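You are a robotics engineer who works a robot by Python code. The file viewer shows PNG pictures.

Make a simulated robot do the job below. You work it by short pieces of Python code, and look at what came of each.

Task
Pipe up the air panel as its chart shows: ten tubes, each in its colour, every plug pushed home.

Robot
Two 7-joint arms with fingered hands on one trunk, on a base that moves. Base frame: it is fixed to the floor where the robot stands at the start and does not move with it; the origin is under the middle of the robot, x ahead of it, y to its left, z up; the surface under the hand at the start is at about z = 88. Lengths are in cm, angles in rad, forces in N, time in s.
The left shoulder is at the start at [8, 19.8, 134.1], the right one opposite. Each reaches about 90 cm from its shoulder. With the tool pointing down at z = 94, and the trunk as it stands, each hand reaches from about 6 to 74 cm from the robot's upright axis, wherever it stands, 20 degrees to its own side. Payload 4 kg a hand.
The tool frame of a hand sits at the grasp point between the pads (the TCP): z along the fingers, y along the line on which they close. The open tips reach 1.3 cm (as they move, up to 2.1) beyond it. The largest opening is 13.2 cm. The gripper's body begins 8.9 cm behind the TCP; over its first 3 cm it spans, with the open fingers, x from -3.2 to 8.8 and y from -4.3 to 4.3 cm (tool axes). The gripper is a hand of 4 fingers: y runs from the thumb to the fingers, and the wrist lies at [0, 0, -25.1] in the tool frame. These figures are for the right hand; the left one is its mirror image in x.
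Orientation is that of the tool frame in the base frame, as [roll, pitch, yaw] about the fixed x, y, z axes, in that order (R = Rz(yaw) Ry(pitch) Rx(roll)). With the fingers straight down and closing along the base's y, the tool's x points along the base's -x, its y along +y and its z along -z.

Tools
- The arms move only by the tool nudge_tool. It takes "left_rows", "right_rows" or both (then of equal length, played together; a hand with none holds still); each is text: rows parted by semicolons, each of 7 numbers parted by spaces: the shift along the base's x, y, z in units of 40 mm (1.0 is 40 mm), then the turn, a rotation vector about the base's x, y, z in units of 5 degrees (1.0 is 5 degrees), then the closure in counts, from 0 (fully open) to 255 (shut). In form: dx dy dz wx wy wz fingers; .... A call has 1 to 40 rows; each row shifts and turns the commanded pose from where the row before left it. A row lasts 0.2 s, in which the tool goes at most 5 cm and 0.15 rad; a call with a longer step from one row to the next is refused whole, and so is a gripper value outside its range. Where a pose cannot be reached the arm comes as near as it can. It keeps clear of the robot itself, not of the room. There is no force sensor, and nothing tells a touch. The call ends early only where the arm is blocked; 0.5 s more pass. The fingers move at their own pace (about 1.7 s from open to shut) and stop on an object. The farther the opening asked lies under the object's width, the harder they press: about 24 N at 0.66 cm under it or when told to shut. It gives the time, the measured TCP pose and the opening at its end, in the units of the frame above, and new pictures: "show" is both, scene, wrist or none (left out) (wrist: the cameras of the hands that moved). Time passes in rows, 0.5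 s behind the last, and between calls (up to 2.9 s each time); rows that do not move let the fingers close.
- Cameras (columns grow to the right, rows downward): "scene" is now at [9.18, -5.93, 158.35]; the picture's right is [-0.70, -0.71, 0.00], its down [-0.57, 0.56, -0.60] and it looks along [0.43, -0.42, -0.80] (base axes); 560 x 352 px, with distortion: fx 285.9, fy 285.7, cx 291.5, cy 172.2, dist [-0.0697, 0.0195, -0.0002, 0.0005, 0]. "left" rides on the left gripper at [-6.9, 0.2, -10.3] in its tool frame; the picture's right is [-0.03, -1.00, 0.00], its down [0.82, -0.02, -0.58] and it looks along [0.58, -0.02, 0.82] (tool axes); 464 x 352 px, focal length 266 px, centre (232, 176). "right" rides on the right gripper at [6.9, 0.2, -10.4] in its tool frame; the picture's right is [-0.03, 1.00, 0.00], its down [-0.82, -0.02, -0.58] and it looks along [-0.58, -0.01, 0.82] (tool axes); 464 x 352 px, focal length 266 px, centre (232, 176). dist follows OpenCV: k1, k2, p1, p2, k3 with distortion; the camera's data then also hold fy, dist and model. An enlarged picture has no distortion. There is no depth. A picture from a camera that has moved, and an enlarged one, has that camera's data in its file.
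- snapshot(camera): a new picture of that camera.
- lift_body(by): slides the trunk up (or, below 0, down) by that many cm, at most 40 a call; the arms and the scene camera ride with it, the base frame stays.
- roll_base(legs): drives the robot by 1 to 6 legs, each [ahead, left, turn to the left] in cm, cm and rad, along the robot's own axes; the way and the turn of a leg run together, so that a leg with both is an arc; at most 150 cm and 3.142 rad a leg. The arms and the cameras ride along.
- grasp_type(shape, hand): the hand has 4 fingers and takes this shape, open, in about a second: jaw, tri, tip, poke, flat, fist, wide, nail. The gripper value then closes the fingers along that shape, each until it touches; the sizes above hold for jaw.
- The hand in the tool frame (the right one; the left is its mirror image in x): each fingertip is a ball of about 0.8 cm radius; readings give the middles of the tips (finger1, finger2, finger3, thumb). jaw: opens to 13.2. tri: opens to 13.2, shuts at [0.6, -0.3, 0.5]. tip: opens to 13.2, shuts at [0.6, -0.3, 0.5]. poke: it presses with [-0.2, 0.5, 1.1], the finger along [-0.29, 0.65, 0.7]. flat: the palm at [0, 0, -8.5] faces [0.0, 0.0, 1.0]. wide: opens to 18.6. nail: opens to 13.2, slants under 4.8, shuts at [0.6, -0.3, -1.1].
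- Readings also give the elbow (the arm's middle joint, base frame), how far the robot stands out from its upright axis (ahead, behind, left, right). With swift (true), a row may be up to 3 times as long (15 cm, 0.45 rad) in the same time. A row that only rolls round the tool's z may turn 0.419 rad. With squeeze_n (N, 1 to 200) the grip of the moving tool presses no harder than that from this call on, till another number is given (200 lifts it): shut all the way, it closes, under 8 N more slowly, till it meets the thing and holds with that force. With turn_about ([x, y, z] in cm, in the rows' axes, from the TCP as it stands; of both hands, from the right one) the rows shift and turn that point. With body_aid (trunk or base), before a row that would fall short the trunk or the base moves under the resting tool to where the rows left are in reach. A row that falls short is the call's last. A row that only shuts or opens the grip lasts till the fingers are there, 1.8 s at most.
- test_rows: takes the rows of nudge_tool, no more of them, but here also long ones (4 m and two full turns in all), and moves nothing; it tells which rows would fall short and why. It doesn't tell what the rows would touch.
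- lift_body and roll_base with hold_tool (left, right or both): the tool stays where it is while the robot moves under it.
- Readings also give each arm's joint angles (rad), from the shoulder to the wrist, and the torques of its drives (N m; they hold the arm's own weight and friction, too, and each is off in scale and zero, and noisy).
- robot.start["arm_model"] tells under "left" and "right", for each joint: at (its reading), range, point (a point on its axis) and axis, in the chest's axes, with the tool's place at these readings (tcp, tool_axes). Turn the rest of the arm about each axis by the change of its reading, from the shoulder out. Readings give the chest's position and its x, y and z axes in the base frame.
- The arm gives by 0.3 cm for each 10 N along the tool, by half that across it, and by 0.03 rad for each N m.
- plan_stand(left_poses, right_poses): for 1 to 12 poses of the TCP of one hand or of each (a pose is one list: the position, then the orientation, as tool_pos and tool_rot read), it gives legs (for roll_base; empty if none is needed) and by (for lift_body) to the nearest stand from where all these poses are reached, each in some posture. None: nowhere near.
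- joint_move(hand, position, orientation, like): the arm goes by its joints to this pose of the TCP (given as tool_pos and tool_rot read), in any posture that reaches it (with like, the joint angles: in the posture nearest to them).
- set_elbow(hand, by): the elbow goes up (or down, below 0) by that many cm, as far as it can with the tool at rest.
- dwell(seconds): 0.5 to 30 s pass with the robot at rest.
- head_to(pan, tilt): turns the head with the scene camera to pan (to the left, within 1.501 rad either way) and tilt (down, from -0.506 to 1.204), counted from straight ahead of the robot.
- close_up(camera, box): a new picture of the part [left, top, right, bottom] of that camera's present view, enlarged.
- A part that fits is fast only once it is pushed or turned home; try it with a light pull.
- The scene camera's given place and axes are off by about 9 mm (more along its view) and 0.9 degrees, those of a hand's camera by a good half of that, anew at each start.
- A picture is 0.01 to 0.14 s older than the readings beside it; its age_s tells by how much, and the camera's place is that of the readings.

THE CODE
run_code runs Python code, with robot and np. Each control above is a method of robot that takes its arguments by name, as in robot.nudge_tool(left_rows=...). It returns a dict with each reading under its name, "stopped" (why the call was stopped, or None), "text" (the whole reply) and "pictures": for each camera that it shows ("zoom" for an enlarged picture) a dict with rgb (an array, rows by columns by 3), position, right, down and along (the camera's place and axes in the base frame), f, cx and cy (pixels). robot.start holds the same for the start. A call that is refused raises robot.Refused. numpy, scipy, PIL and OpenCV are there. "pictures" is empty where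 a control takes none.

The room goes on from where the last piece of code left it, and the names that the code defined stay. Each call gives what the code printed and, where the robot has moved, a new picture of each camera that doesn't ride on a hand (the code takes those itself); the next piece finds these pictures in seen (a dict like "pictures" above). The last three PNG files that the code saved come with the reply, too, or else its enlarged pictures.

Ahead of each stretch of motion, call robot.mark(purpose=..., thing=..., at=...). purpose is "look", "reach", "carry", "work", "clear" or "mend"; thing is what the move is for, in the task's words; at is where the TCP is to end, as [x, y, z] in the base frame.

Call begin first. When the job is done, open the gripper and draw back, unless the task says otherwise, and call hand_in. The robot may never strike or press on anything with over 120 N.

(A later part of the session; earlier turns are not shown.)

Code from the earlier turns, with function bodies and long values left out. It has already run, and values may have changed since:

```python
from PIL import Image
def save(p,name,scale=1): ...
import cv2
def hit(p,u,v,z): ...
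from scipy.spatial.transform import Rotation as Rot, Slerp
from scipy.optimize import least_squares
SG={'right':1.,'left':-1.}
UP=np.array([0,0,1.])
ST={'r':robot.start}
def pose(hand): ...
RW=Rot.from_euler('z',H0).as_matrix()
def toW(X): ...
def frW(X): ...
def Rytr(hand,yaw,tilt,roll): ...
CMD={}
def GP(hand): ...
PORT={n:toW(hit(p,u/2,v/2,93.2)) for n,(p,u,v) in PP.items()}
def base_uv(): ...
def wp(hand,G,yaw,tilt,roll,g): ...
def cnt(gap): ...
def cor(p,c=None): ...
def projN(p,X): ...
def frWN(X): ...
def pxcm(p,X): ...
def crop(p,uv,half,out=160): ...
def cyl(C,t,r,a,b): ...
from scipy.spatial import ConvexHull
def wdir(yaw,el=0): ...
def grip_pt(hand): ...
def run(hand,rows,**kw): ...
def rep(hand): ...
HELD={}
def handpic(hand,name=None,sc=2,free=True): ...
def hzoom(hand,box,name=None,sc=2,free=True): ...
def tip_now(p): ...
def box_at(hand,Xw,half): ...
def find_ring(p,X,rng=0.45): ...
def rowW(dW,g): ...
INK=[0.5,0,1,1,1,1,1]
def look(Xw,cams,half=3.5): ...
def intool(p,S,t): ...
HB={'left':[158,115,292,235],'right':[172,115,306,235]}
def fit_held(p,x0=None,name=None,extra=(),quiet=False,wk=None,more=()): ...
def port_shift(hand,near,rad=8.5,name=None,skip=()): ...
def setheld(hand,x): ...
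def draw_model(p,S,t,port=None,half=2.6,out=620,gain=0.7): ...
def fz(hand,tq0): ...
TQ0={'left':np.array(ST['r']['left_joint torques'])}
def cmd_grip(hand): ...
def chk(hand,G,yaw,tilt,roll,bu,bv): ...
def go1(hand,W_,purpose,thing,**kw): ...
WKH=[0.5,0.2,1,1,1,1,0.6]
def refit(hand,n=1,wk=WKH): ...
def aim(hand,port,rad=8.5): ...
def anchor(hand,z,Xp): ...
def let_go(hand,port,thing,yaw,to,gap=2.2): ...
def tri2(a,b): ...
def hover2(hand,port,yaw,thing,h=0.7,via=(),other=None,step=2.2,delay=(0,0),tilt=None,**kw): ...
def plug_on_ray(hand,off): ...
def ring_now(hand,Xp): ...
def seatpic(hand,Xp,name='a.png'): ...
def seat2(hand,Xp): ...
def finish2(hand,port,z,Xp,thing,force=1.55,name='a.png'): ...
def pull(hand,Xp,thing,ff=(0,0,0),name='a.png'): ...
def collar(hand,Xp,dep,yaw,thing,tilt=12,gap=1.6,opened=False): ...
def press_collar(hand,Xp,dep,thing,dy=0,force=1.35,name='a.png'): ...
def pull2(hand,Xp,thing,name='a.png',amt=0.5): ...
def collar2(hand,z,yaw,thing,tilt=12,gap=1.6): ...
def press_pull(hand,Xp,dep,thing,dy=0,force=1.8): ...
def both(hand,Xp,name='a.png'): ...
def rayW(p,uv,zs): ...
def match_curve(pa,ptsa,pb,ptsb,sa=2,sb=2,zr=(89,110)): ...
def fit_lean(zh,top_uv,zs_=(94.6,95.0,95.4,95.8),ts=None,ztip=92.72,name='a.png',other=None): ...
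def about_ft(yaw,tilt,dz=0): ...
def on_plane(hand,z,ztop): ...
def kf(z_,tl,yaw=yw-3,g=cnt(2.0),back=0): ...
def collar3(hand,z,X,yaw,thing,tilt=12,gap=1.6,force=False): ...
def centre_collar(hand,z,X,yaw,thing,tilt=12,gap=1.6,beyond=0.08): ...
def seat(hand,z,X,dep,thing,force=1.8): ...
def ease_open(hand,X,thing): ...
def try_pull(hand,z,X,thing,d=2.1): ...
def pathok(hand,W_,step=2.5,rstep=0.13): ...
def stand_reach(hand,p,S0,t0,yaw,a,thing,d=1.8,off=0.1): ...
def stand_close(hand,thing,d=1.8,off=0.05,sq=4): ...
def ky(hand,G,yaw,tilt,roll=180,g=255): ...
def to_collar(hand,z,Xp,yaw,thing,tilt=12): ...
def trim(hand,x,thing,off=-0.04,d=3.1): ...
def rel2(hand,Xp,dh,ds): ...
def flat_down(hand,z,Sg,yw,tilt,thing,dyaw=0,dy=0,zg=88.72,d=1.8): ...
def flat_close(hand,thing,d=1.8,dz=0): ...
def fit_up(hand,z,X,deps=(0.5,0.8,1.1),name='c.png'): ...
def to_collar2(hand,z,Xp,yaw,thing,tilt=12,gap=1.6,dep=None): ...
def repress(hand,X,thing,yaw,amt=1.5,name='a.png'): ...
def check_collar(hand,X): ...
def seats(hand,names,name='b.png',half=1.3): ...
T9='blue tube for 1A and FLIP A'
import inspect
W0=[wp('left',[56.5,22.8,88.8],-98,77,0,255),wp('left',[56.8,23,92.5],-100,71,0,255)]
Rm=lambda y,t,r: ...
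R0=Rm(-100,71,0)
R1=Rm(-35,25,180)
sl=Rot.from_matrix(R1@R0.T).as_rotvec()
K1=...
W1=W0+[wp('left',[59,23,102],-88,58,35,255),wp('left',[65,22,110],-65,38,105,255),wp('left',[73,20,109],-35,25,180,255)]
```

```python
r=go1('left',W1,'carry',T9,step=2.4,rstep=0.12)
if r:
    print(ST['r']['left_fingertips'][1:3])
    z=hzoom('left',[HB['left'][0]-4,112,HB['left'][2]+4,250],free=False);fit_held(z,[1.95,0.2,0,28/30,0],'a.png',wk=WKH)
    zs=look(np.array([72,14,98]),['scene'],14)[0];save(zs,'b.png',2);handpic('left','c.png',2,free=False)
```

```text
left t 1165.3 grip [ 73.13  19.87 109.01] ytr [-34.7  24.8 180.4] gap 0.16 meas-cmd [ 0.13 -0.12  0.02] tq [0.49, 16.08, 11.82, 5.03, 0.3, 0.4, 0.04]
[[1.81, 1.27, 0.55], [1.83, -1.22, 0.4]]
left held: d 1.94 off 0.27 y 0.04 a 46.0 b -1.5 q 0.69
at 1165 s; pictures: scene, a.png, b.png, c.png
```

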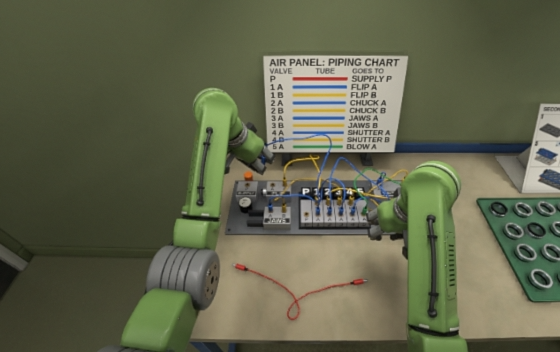

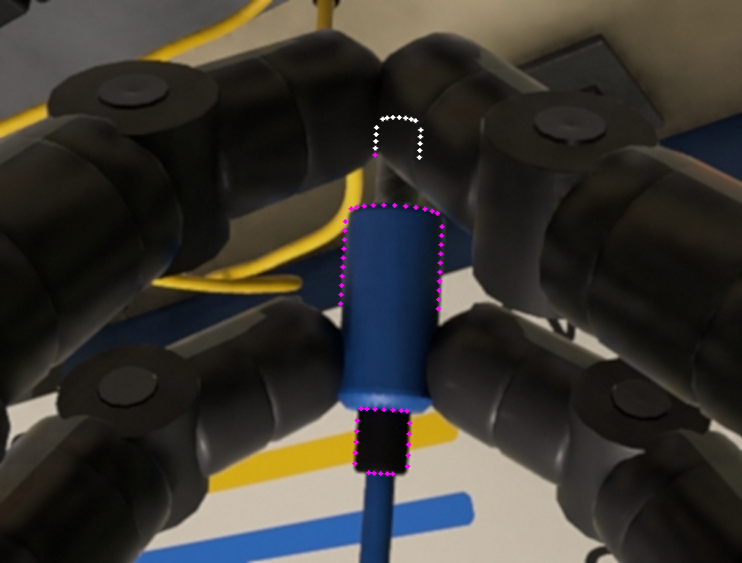

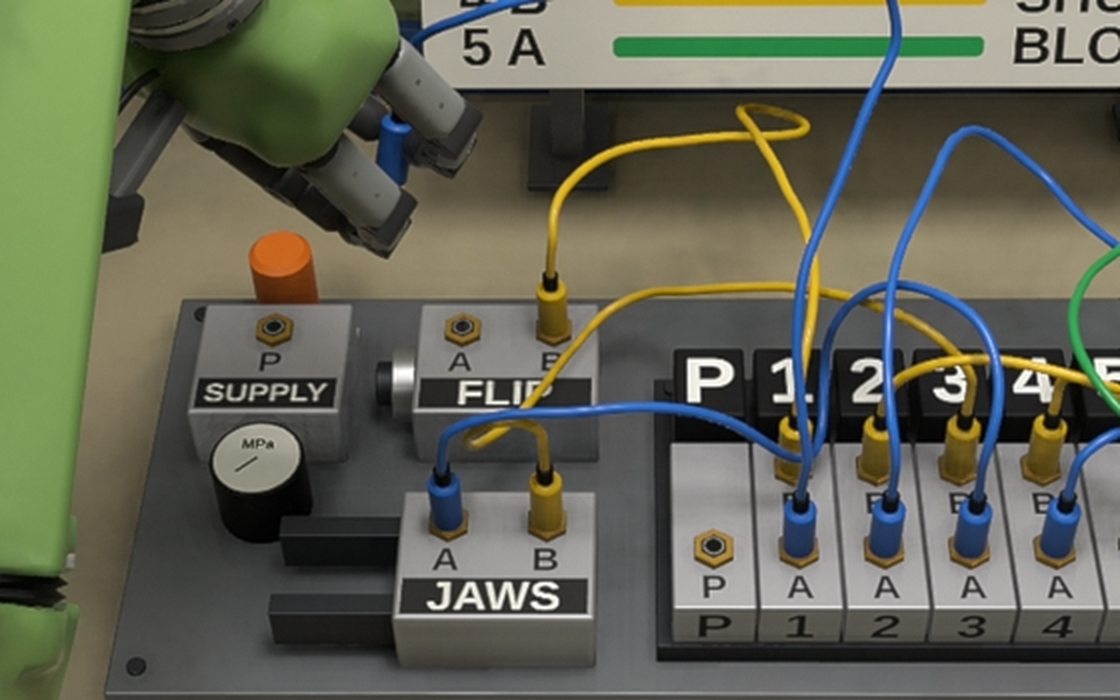

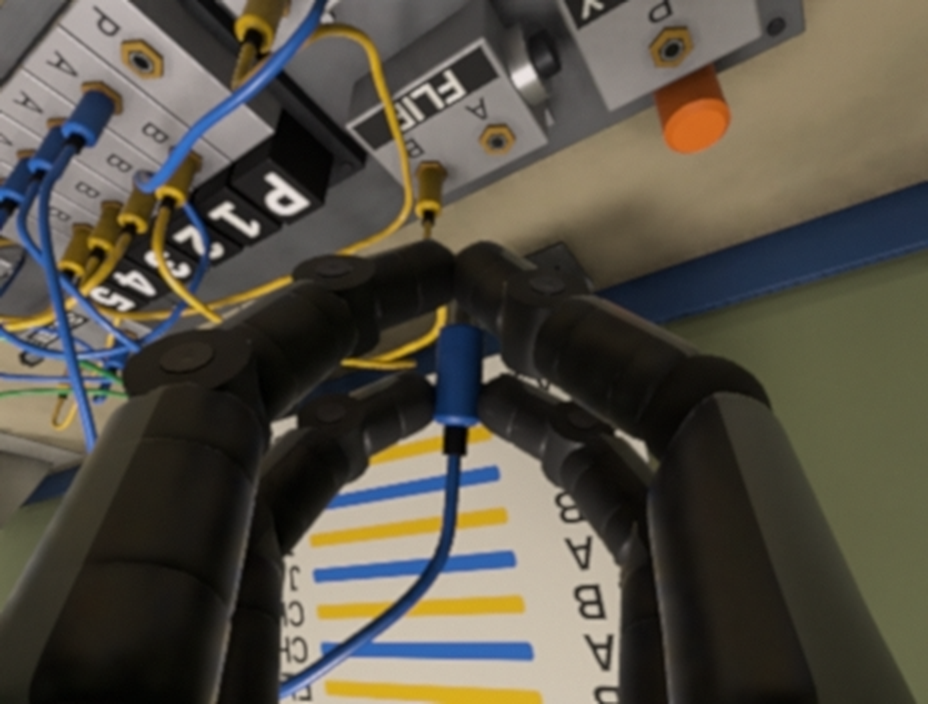

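```python
plug_on_ray('left',0.05)
sh,p_=port_shift('left','FA',rad=12);print(sh)
r=hover2('left','FA',-35,T9,h=0.9,tilt=32,step=2.0)
if r:
    print(ST['r']['left_fingertips'][1:3])
    z=hzoom('left',[HB['left'][0]-4,112,HB['left'][2]+4,250],free=False);fit_held(z,HELD['left']['x'],'c.png',wk=WKH);plug_on_ray('left',0.05);tip,t=tip_now(z);print(tip-PORT['FA'],t)
    zs=look(PORT['FA']+[0,0,2],['scene'],3)[0];Image.fromarray(np.hstack([draw_model(zs,tip-1.28*t,t,port=PORT['FA'],half=3,out=600),draw_model(z,tip-1.28*t,t,port=PORT['FA'],half=3,out=600)])).save('a.png');handpic('left','b.png',2,free=False)
```

```text
[('SUP', array([0.12, 0.03])), ('FA', array([0.12, 0.07]))]
[0.12 0.06 0.  ]
left t 1168.1 grip [78.18 18.05 97.  ] ytr [-37.8  31.7 177.7] gap 0.16 meas-cmd [-0.01 -0.06 -0.11] tq [0.36, 18.27, 11.67, 5.48, 0.61, 0.37, -0.04]
[[1.81, 1.27, 0.55], [1.83, -1.22, 0.4]]
left held: d 1.97 off 0.35 y 0.03 a 43.7 b -1.5 q 0.74
[ 0.11 -0.1   0.78] [-0.16  0.13 -0.98]
at 1168 s; pictures: scene, c.png, a.png, b.png
```

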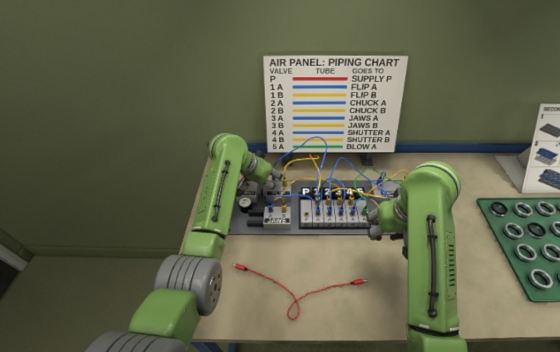

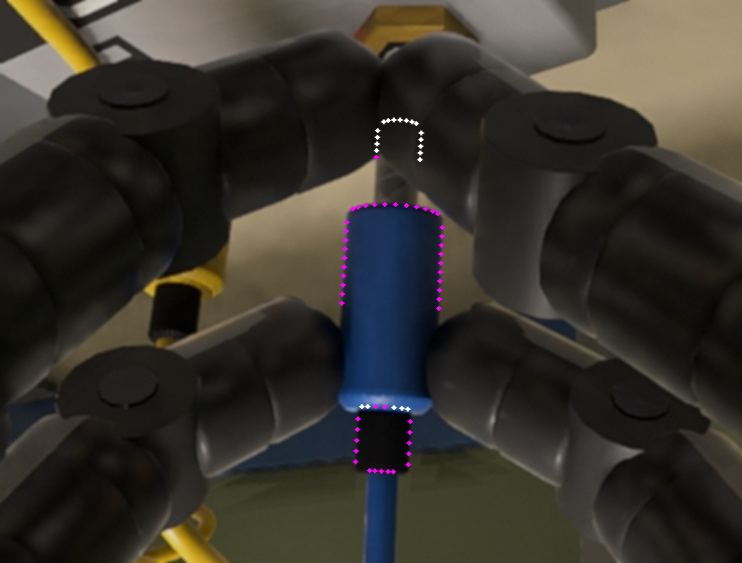

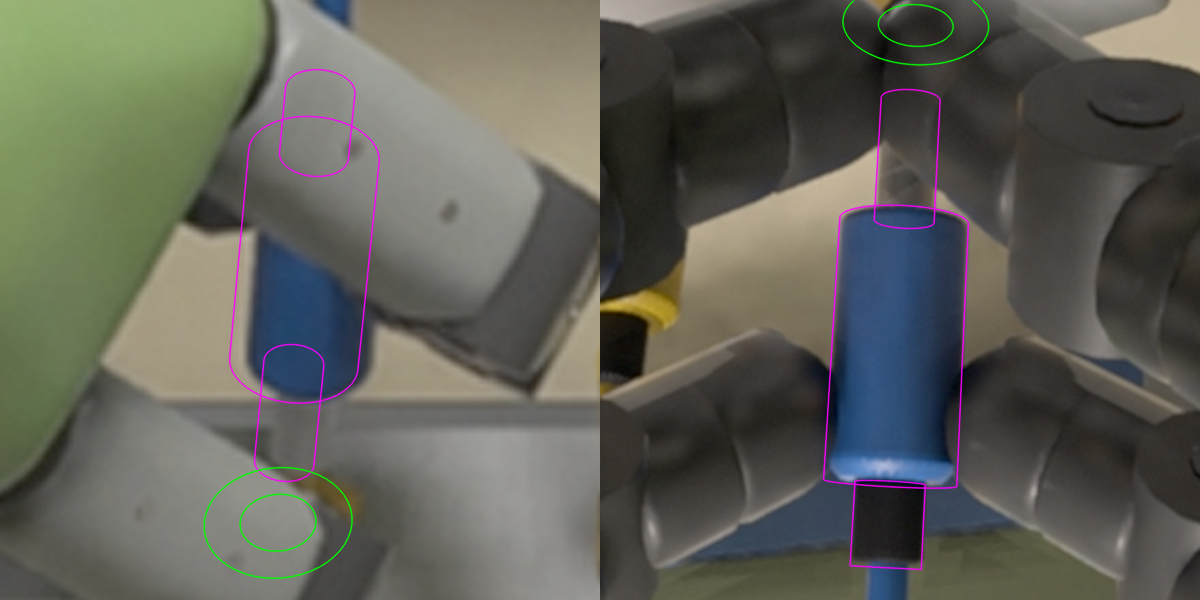

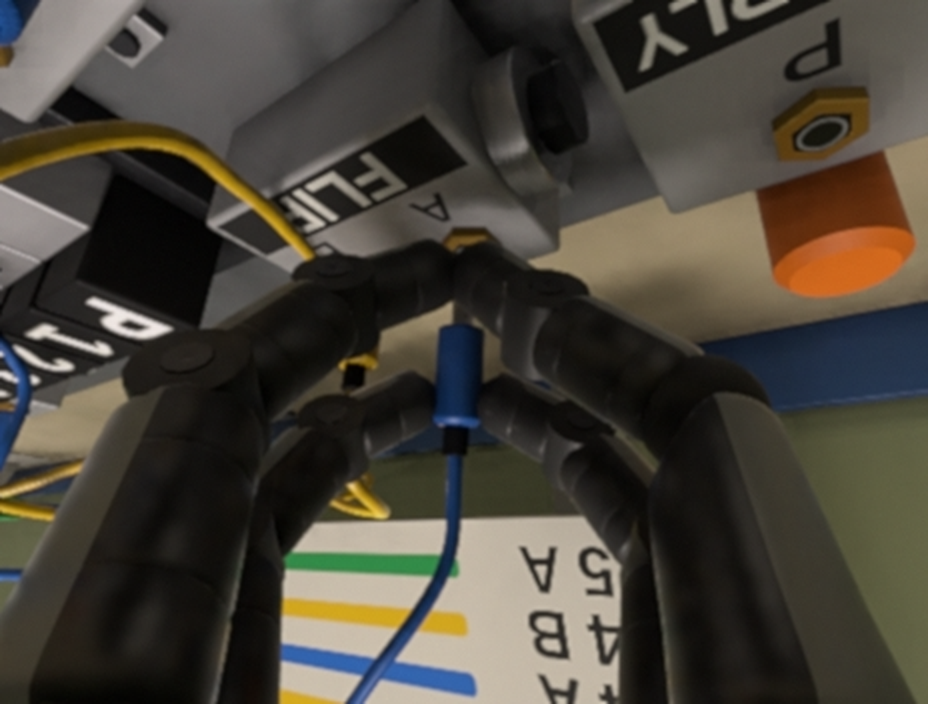

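```python
Xp,tip,t,ok=aim('left','FA',rad=10);plug_on_ray('left',0.05);tip,t=tip_now(z);print(Xp,tip-Xp)
both('left',Xp,'a.png')
zs=look(PORT['FA']+[0,0,1],['scene'],1.5)[0];qs=cor(zs);c=projN(qs,frW(PORT['FA']+[0,0,1]))[0];k=pxcm(qs,frW(PORT['FA']));im,_=crop(zs,c,2*k,800);im=np.clip(255*(im/255.)**0.8,0,255).astype(np.uint8)
f=lambda X:(projN(qs,frWN(X))-(c-2*k))*800/(4*k)-0.5
S=tip-1.28*t
for r_,a,b in ((0.643,-2.6,0),(0.3,0,1.28)):
    uv=f(cyl(S,t,r_,a,b));cv2.polylines(im,[(uv[ConvexHull(uv).vertices]*16).astype(np.int32)],True,(255,0,255),1,cv2.LINE_AA,4)
hx=np.array([PORT['FA']+0.866*np.array([np.cos(a),np.sin(a),0]) for a in np.radians(np.arange(0,360,60))]);cv2.polylines(im,[(f(hx)*16).astype(np.int32)],True,(0,255,0),1,cv2.LINE_AA,4)
Image.fromarray(im).save('b.png')
zp=look(PORT['P'],['scene'],1.5)[0];print(find_ring(zp,PORT['P'],0.35)[0]-PORT['P'])
```

```text
left held: d 1.93 off 0.44 y 0.03 a 46.4 b -1.6 q 0.78
[('SUP', array([0.05, 0.06]))]
tip-port [ 0.24 -0.26  0.71] axis [-0.2   0.15 -0.97] ports seen
[77.64 18.56 93.13] [-0.05 -0.08  0.86]
[ 0.02 -0.03  0.  ]
at 1168 s; pictures: a.png, b.png
```

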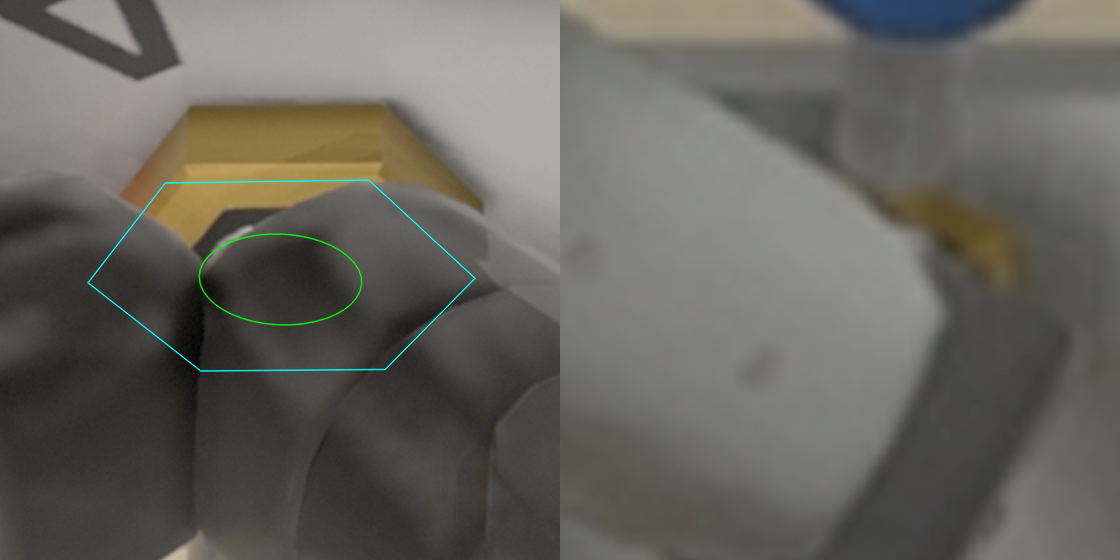

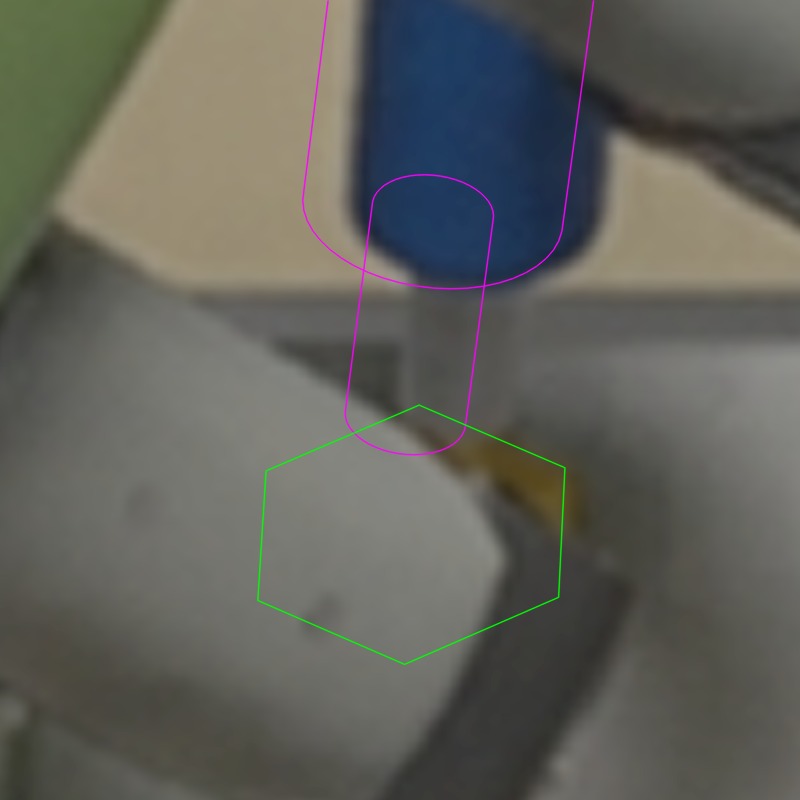

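```python
zt=hzoom('left',box_at('left',Xp,1.3));q=cor(zt);uv=projN(q,frW(Xp))[0]+np.array([17,-8])/2;Xq=toW(hit(q,uv[0],uv[1],93.13));print('port',Xq,Xq-Xp)
z=refit('left');x0=HELD['left']['x'].copy();o=toW(cor(z)['position']);tip,t=tip_now(z);S_=tip-1.28*t
def mk(p):
    S=S_+p[0]*(S_-o)/np.linalg.norm(S_-o);a=np.radians(p[1]);b=np.radians(x0[4]*30);tt=RW.T@z['R']@np.array([np.sin(a)*SG['left']*np.cos(b),np.sin(b),np.cos(a)*np.cos(b)]);return S,tt
def res(p):
    S,tt=mk(p);P=f(np.array([Xq,S,S+1.25*tt,S-1.5*tt]));return np.r_[(P[1]-P[0]-[48,-321])/[6,10],(P[2]-P[0]-[26,-140])/[8,15],((P[1,0]-P[3,0])/(P[1,1]-P[3,1])+0.063)/0.02,(p[1]-44)/6]
s_=least_squares(res,[0,44]);print(s_.x,s_.fun.round(1));S,tt=mk(s_.x);x=intool(z,S,tt);tip=S+1.28*tt;print('tip-port',tip-Xq,'axis',tt)
```

```text
port [77.63 18.67 93.13] [-0.01  0.1  -0.  ]
left held: d 1.94 off 0.44 y 0.03 a 42.1 b -1.6 q 0.80
[-0.61 41.58] [-0.4 -0.1  0.7  0.7 -0.3 -0.4]
in tool: d 1.78 off -0.16 y 0.02 a 41.6 b -1.6
tip-port [ 0.02 -0.21  0.91] axis [-0.13  0.11 -0.99]
at 1168 s; pictures: 2657_zoom.png, 2658_zoom.png
```

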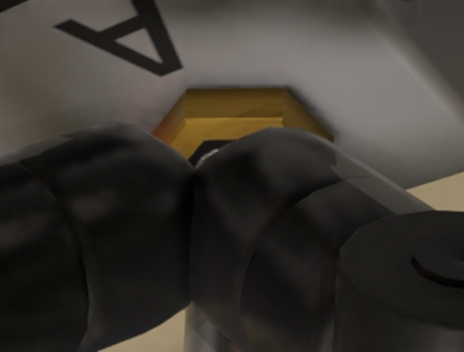

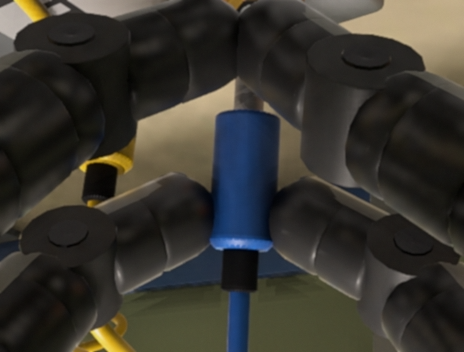

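```python
setheld('left',x);Xp=Xq;TQ0['left']=np.array(ST['r']['left_joint torques']);d=Xp-tip
robot.mark(purpose='work',thing=T9,at=list((CMD['left'][0]+[0,0,-1.3]).round(1)))
run('left',[rowW([d[0],d[1],-0.4],255),rowW([0,0,d[2]+0.4],255),rowW([-0.03,0.025,-0.2],255),rowW([-0.05,0.04,-0.15],255)]);print(fz('left',TQ0['left']).round(1));rep('left')
z=refit('left',wk=INK);plug_on_ray('left',-0.16);tip,t=tip_now(z);print(tip-Xp,t);both('left',Xp,'a.png')
```

```text
[-1.1  0.1  2.7]
left t 1169.4 grip [78.17 18.31 96.13] ytr [-38.   31.8 177.6] gap 0.16 meas-cmd [ 0.07 -0.08  0.28] tq [0.3, 16.9, 10.35, 4.67, 0.39, 0.25, -0.03]
left held: d 1.94 off 0.38 y 0.03 a 43.1 b -0.9 q 0.77
[-0.14 -0.03 -0.09] [-0.16  0.11 -0.98]
at 1170 s; pictures: scene, a.png
```

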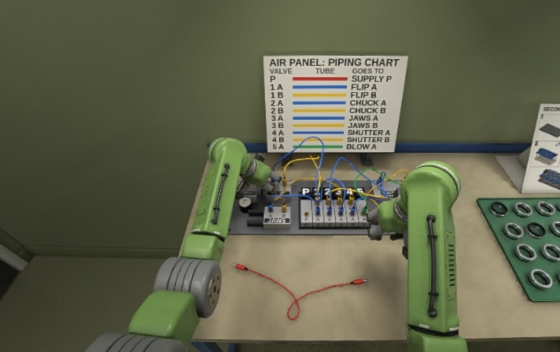

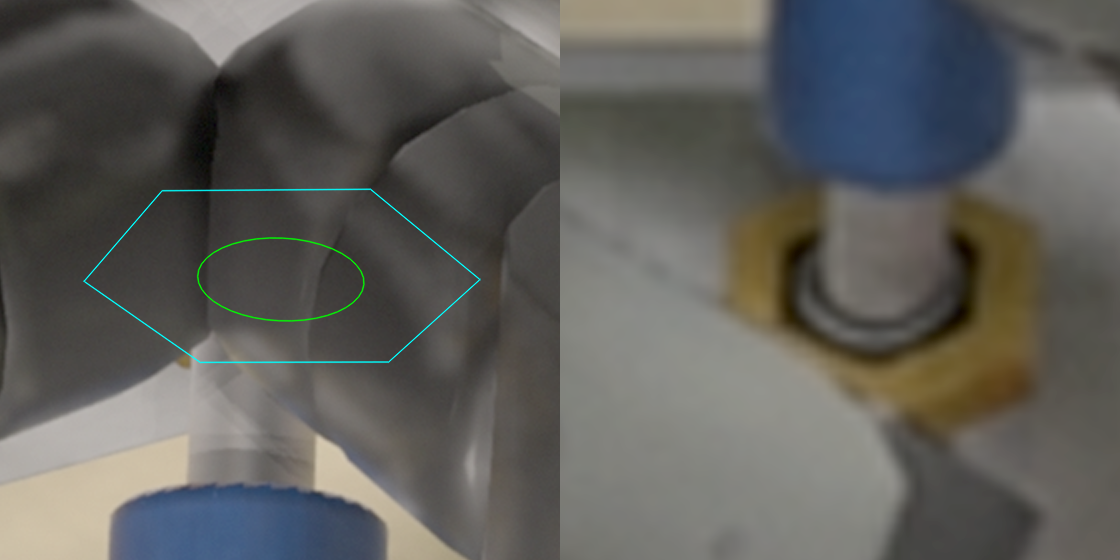

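```python
g=cmd_grip('left');gm=grip_pt('left');tgt=Xp+0.14*wdir(-35);dxy=np.r_[(tgt-gm)[:2],0];print(dxy)
R_=CMD['left'][1];ax=R_[:,1];sgn=np.sign((Rot.from_rotvec(ax*0.1).as_matrix()@R_)[2,2]-R_[2,2])*-1
Rn=lambda deg:Rot.from_rotvec(ax*sgn*np.radians(deg)).as_matrix()@R_
print(Rn(6)[2,2],R_[2,2])
K=[(g+dxy*0.9+[0,0,0.05],Rn(4),255),(g+dxy+[0,0,-0.35],Rn(7),255)]
r=go1('left',K,'work',T9,step=0.22,rstep=0.04);print(fz('left',TQ0['left']).round(1))
z=hzoom('left',[HB['left'][0]-4,112,HB['left'][2]+4,250],free=False);fit_held(z,[1.9,0.3,0,27/30,0],'b.png',wk=INK);print(anchor('left',z,Xp),tip_now(z)[1]);both('left',Xp,'a.png')
```

```text
[-0.43  0.28  0.  ]
-0.8984985131172262 -0.8477692487905273
left t 1171.4 grip [77.64 18.65 95.71] ytr [-38.8  25.3 176.6] gap 0.17 meas-cmd [-0.02 -0.02  0.2 ] tq [-0.16, 16.39, 9.66, 4.22, 0.18, 0.03, -0.07]
[-0.3 -0.3  3.5]
left held: d 1.90 off 0.46 y 0.03 a 28.5 b -1.0 q 0.83
in tool: d 1.71 off 0.10 y 0.03 a 28.5 b -1.0
anchored by -0.41, depth 0.38
0.38390683096214606 [-0.05  0.03 -1.  ]
at 1171 s; pictures: scene, b.png, a.png
```

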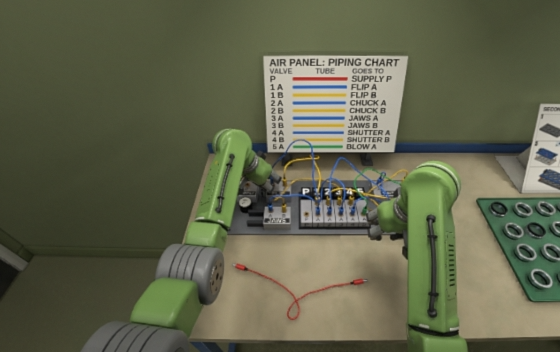

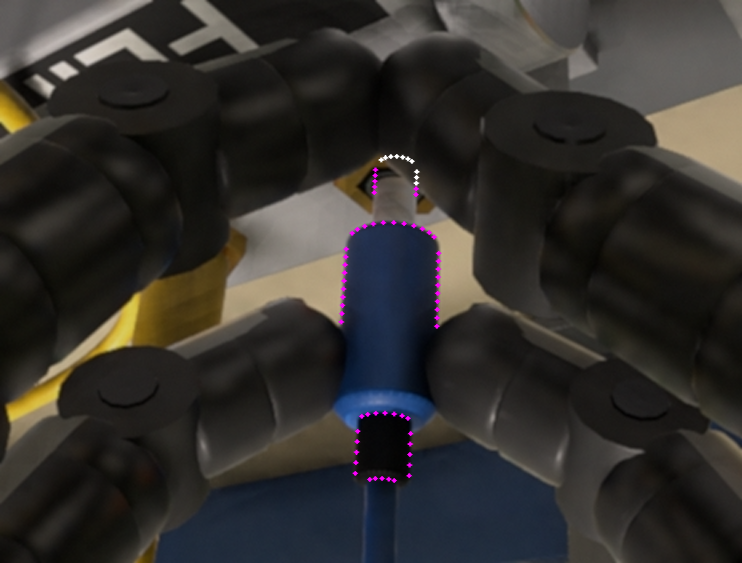

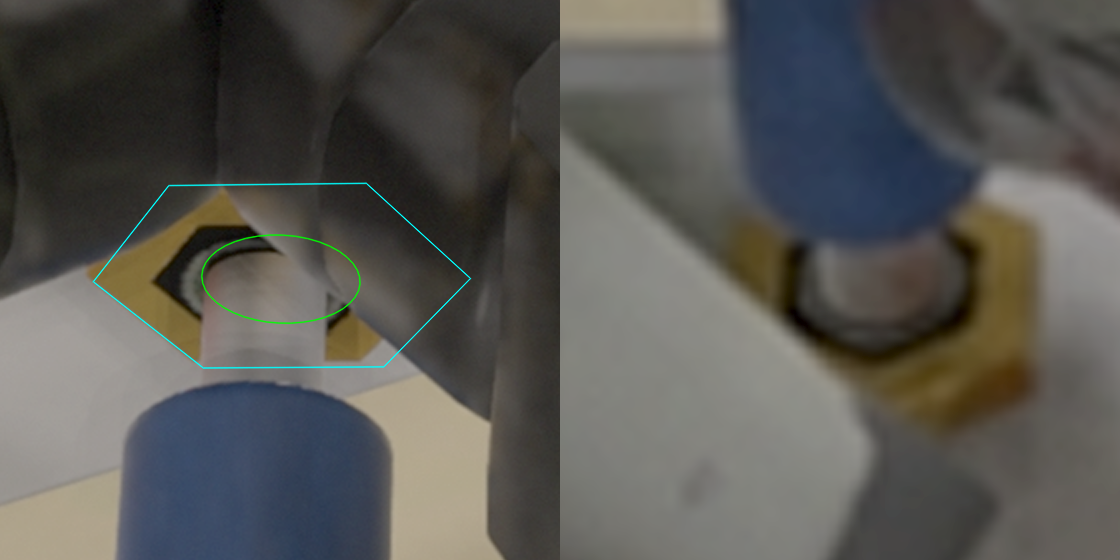

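```python
robot.mark(purpose='work',thing=T9,at=list((CMD['left'][0]+[0,0,-0.3]).round(1)))
run('left',[rowW([0.02,-0.03,-0.3],255)]);print(fz('left',TQ0['left']).round(1));rep('left')
z=hzoom('left',[HB['left'][0]-4,112,HB['left'][2]+4,250],free=False);fit_held(z,[1.8,0.4,0,27/30,0],'b.png',wk=INK);dep=anchor('left',z,Xp);both('left',Xp,'a.png')
```

```text
[ 0.3 -0.4  2.8]
left t 1171.9 grip [77.65 18.59 95.41] ytr [-38.6  25.2 176.8] gap 0.17 meas-cmd [-0.04 -0.06  0.2 ] tq [0.17, 16.16, 9.84, 4.6, 0.3, 0.02, 0.06]
left held: d 1.49 off 0.61 y 0.03 a 34.8 b -1.4 q 0.75
in tool: d 1.40 off 0.37 y 0.03 a 34.8 b -1.4
anchored by -0.25, depth 0.43
at 1172 s; pictures: scene, b.png, a.png
```

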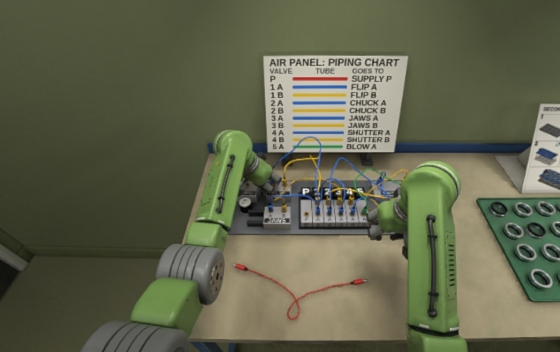

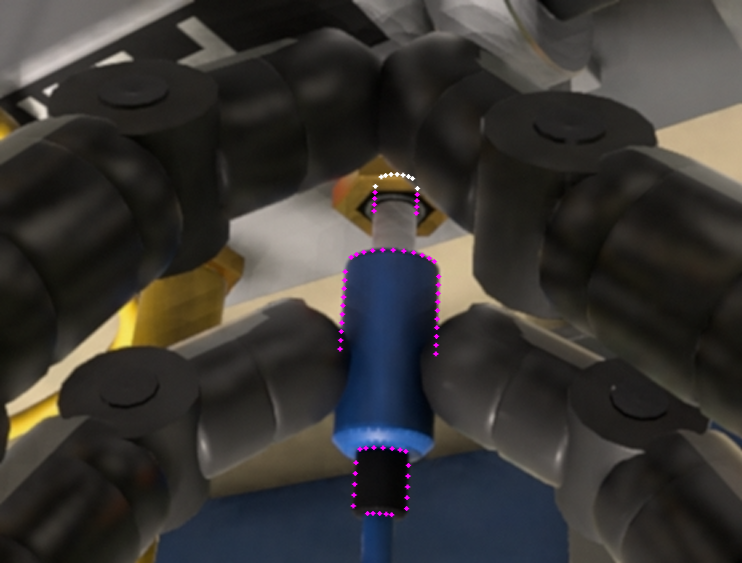

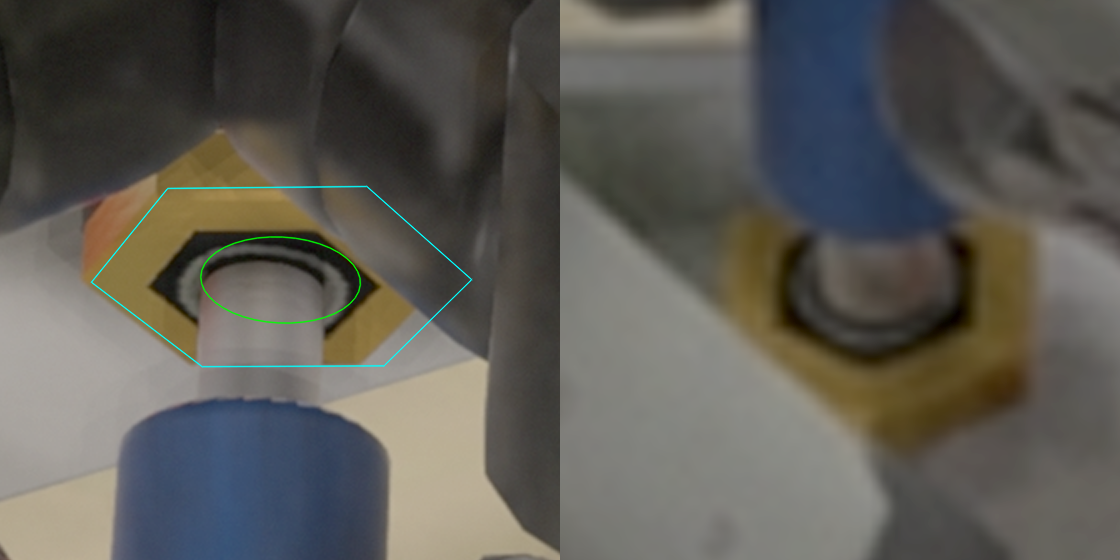

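```python
zt,(X3,uv,sc)=ring_now('left',Xp);print(X3-Xp,sc);X=X3 if sc>0.8 else Xp+np.array([-0.03,-0.07,0])
tl=-UP*np.cos(np.radians(7.5))-wdir(-35)*np.sin(np.radians(7.5));S=X-(1.28-0.46)*tl;G=S-3.1*tl+0.0*wdir(-35)
e=RW.T@(pose('left')[0]-CMD['left'][0]);robot.mark(purpose='work',thing=T9,at=list(frW(G).round(1)))
run('left',[rowW([0,0,0.12],255),rowW([0,0,0],cnt(1.6))])
r=go1('left',[(G,Rytr('left',-35,14,180),cnt(1.6))],'work',T9,step=0.7,rstep=0.09)
z=hzoom('left',[HB['left'][0],105,HB['left'][2],235],free=False);fit_held(z,intool(z,S,tl),'c.png',wk=INK)
zt,(X3,uv,sc)=ring_now('left',X);print(X3-X,sc);X3=X3 if sc>0.9 else X;dep=anchor('left',z,X3);print(tip_now(z)[1]);both('left',X3,'a.png')
```

```text
[ 0.04 -0.13  0.  ] 1.191992998123169
left t 1175.2 grip [78.17 18.2  96.96] ytr [-35.6  14.1 179.6] gap 1.72 meas-cmd [ 0.09 -0.04 -0.06] tq [0.12, 20.11, 12.04, 6.23, 0.33, 0.24, 0.05]
in tool: d 3.18 off -0.07 y 0.01 a 21.6 b -0.0
left held: d 3.43 off 0.25 y -0.05 a 20.9 b -0.0 q 0.81
[0.08 0.02 0.  ] 1.2796567678451538
in tool: d 3.17 off -0.07 y -0.05 a 20.9 b -0.0
anchored by -0.41, depth 0.46
[-0.1   0.07 -0.99]
at 1175 s; pictures: scene, c.png, a.png
```

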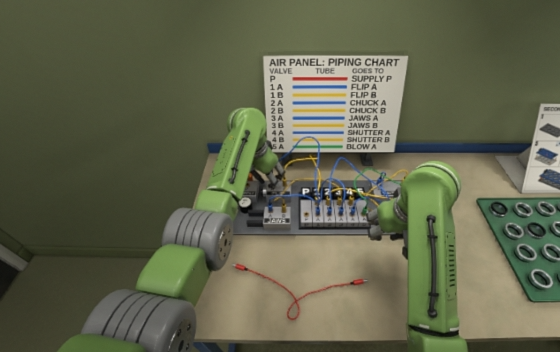

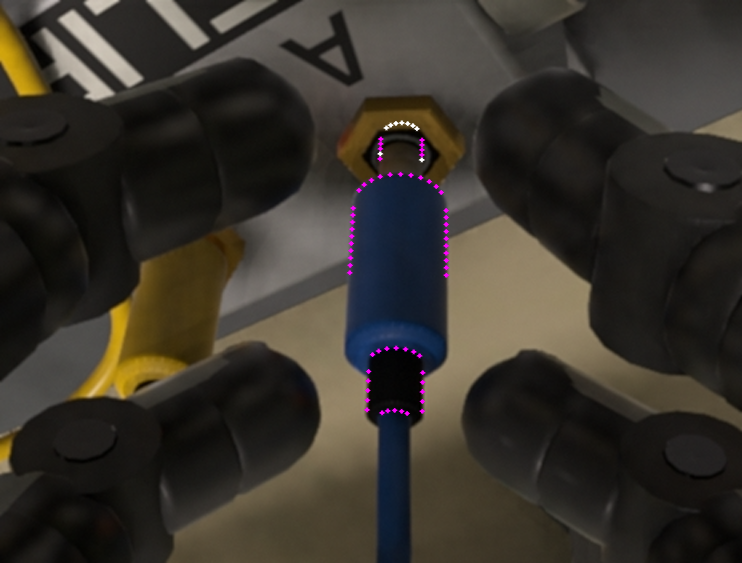

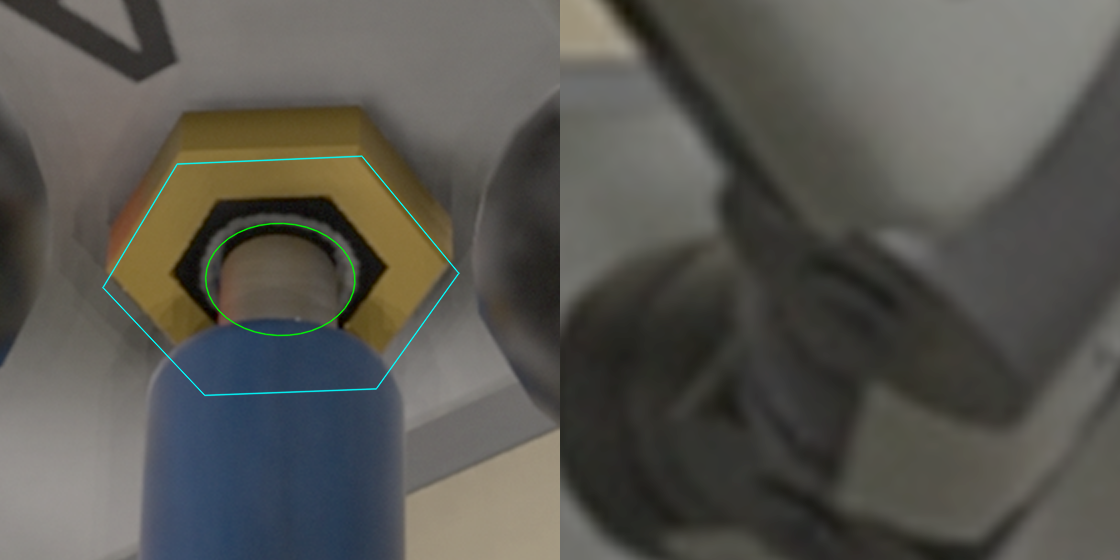

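```python
import dis,io
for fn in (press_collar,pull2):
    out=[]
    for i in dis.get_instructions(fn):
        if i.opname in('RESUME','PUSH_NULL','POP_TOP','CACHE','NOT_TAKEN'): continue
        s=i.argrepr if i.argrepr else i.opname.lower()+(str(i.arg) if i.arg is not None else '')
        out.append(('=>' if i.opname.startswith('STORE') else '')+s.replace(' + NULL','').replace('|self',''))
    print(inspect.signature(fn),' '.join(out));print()
```

```text
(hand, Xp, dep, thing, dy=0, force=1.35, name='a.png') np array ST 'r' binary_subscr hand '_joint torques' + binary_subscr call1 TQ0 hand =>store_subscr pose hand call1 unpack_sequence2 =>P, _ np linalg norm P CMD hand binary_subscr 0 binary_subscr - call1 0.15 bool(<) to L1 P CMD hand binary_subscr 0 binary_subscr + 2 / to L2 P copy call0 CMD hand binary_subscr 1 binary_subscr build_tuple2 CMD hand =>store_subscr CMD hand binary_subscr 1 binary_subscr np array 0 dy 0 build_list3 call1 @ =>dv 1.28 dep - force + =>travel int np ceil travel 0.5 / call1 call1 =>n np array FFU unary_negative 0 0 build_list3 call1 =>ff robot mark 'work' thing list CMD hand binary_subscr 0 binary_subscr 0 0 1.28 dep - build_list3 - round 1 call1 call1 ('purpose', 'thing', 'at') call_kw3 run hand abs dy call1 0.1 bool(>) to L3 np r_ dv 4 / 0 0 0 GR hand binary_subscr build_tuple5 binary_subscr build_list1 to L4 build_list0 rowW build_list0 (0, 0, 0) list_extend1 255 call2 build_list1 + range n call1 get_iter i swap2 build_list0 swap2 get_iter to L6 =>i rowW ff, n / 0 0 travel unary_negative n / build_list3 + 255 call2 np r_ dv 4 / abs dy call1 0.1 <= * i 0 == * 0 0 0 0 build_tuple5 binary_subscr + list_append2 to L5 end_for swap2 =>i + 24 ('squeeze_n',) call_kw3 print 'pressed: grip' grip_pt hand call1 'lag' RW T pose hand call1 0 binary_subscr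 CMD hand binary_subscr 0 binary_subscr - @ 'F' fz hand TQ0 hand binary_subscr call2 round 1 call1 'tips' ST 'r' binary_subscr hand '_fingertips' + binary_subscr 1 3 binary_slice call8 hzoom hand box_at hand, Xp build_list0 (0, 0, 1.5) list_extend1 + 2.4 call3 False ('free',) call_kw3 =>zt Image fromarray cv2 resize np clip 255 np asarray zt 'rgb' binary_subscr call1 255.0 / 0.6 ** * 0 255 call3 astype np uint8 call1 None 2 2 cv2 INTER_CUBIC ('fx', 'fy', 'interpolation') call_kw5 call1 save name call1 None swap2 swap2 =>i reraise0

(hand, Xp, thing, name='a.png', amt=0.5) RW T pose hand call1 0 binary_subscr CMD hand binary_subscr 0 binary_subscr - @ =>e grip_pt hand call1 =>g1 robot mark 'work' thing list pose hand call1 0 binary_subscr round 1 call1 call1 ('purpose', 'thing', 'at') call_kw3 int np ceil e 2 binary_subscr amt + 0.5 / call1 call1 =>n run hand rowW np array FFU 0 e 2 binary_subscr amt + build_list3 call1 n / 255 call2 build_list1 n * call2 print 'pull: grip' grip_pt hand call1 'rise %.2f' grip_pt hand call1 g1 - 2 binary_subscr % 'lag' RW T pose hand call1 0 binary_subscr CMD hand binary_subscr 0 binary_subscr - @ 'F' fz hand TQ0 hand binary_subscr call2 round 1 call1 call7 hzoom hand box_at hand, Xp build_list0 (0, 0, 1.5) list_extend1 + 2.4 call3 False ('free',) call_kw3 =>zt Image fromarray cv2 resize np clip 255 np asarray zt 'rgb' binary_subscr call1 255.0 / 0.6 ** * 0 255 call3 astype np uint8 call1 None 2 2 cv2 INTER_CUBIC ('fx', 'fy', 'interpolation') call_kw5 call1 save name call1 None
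at 1175 s; pictures: none, as the robot has not moved
```

```python
x=HELD['left']['x'].copy();trim('left',x,T9,off=0.07,d=3.12)
robot.mark(purpose='work',thing=T9,at=list((CMD['left'][0]+[0,0,-0.8]).round(1)))
run('left',[rowW([0,0,0],255),rowW(-0.38*wdir(-35),255)],squeeze_n=24);print(ST['r']['left_fingertips'][1:3],grip_pt('left')-X3)
z=hzoom('left',[HB['left'][0],105,HB['left'][2],235],free=False);fit_held(z,[3.35,0.35,0,15/30,0],'c.png',wk=INK);dep=anchor('left',z,X3);print(tip_now(z)[1])
```

```text
[[1.78, 0.72, 0.6], [1.83, -0.89, 0.47]] [-0.15  0.02  3.93]
left held: d 3.15 off -0.17 y -0.18 a 3.9 b 2.1 q 0.49
in tool: d 2.51 off -0.64 y -0.16 a 3.9 b 2.1
anchored by -0.80, depth -0.10
[ 0.12 -0.13 -0.98]
at 1177 s; pictures: scene, c.png
```

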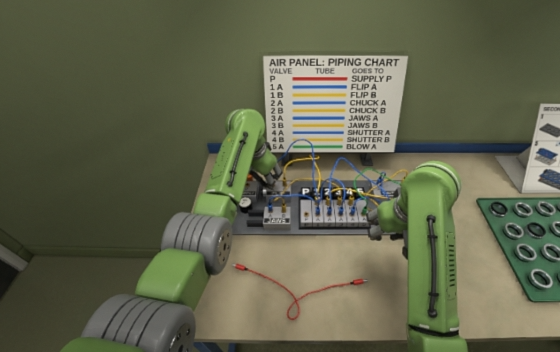

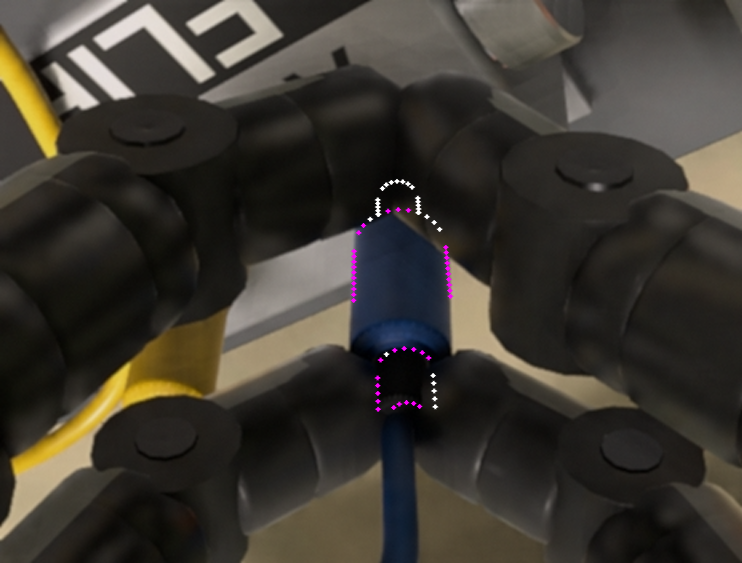

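```python
FFU=0.12
ok=press_pull('left',X3,0.5,T9,dy=0);print(ok)
both('left',X3,'c.png')
```

```text
pressed: grip [77.9  18.3  95.91] lag [ 0.38 -0.27  1.42] F [-0.1 -1.2 20.2] tips [[1.78, 0.72, 0.6], [1.73, -0.8, 0.38]]
drop 1.15 (wanted 0.78)
pull: grip [77.72 18.49 96.2 ] rise 0.29 lag [ 0.09 -0.08 -0.16] F [ 1.9 -0.9 -3.5]
True
at 1181 s; pictures: scene, b.png, a.png, c.png
```

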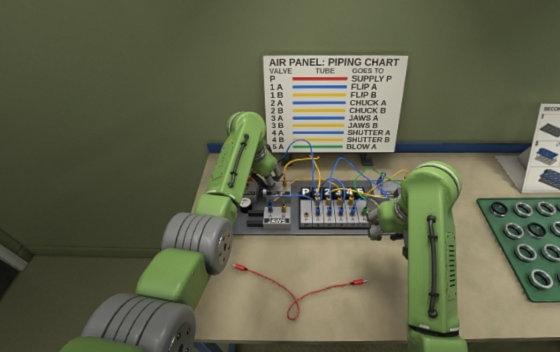

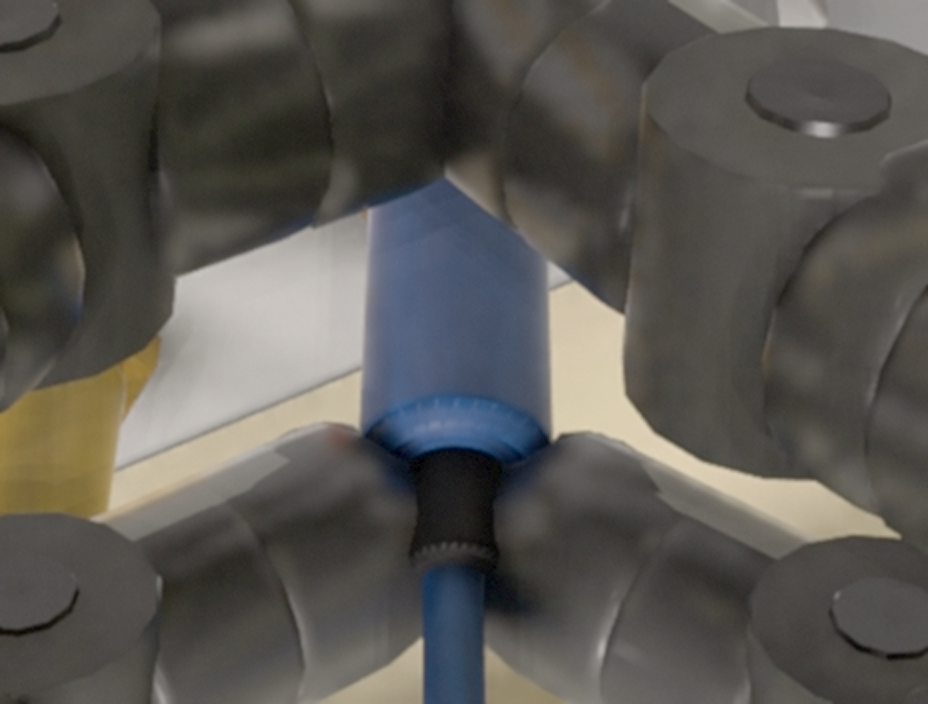

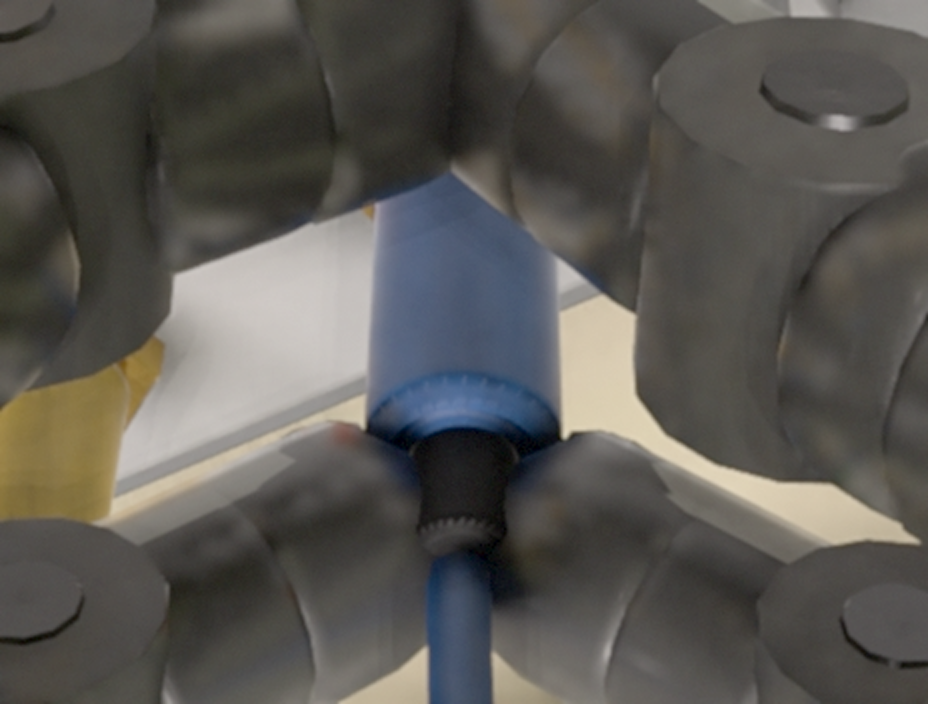

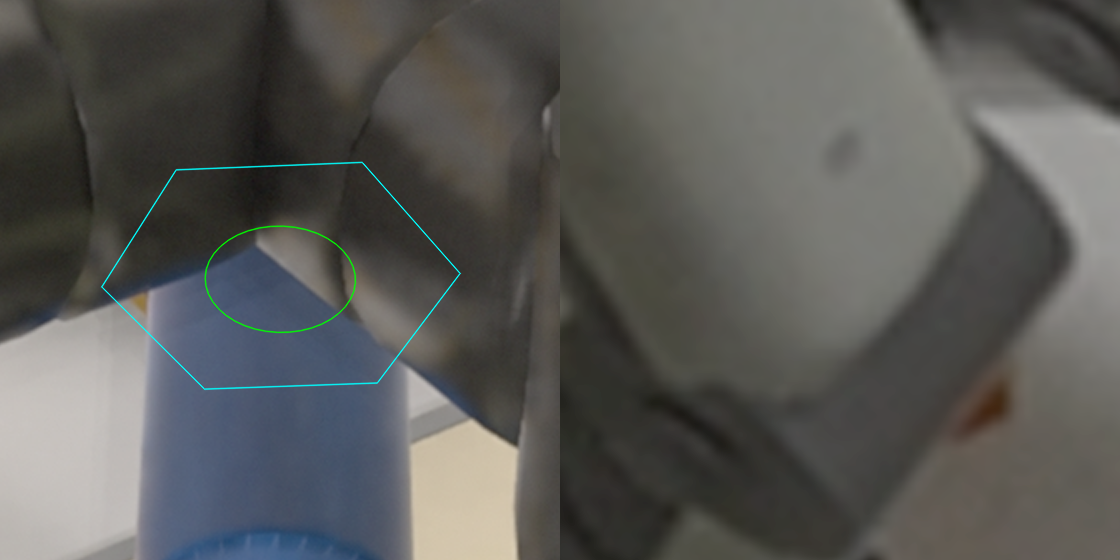

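```python
WLr=let_go('left','FA',T9,-35,np.array([60,30,106.]),gap=1.9);seatpic('left',X3,'a.png')
zs=look(np.array([48,10,88.7]),['scene'],14)[0];save(zs,'b.png',2)
```

```text
-0.651998669639818 195.1362665878255
at 1183 s; pictures: scene, a.png, b.png
```

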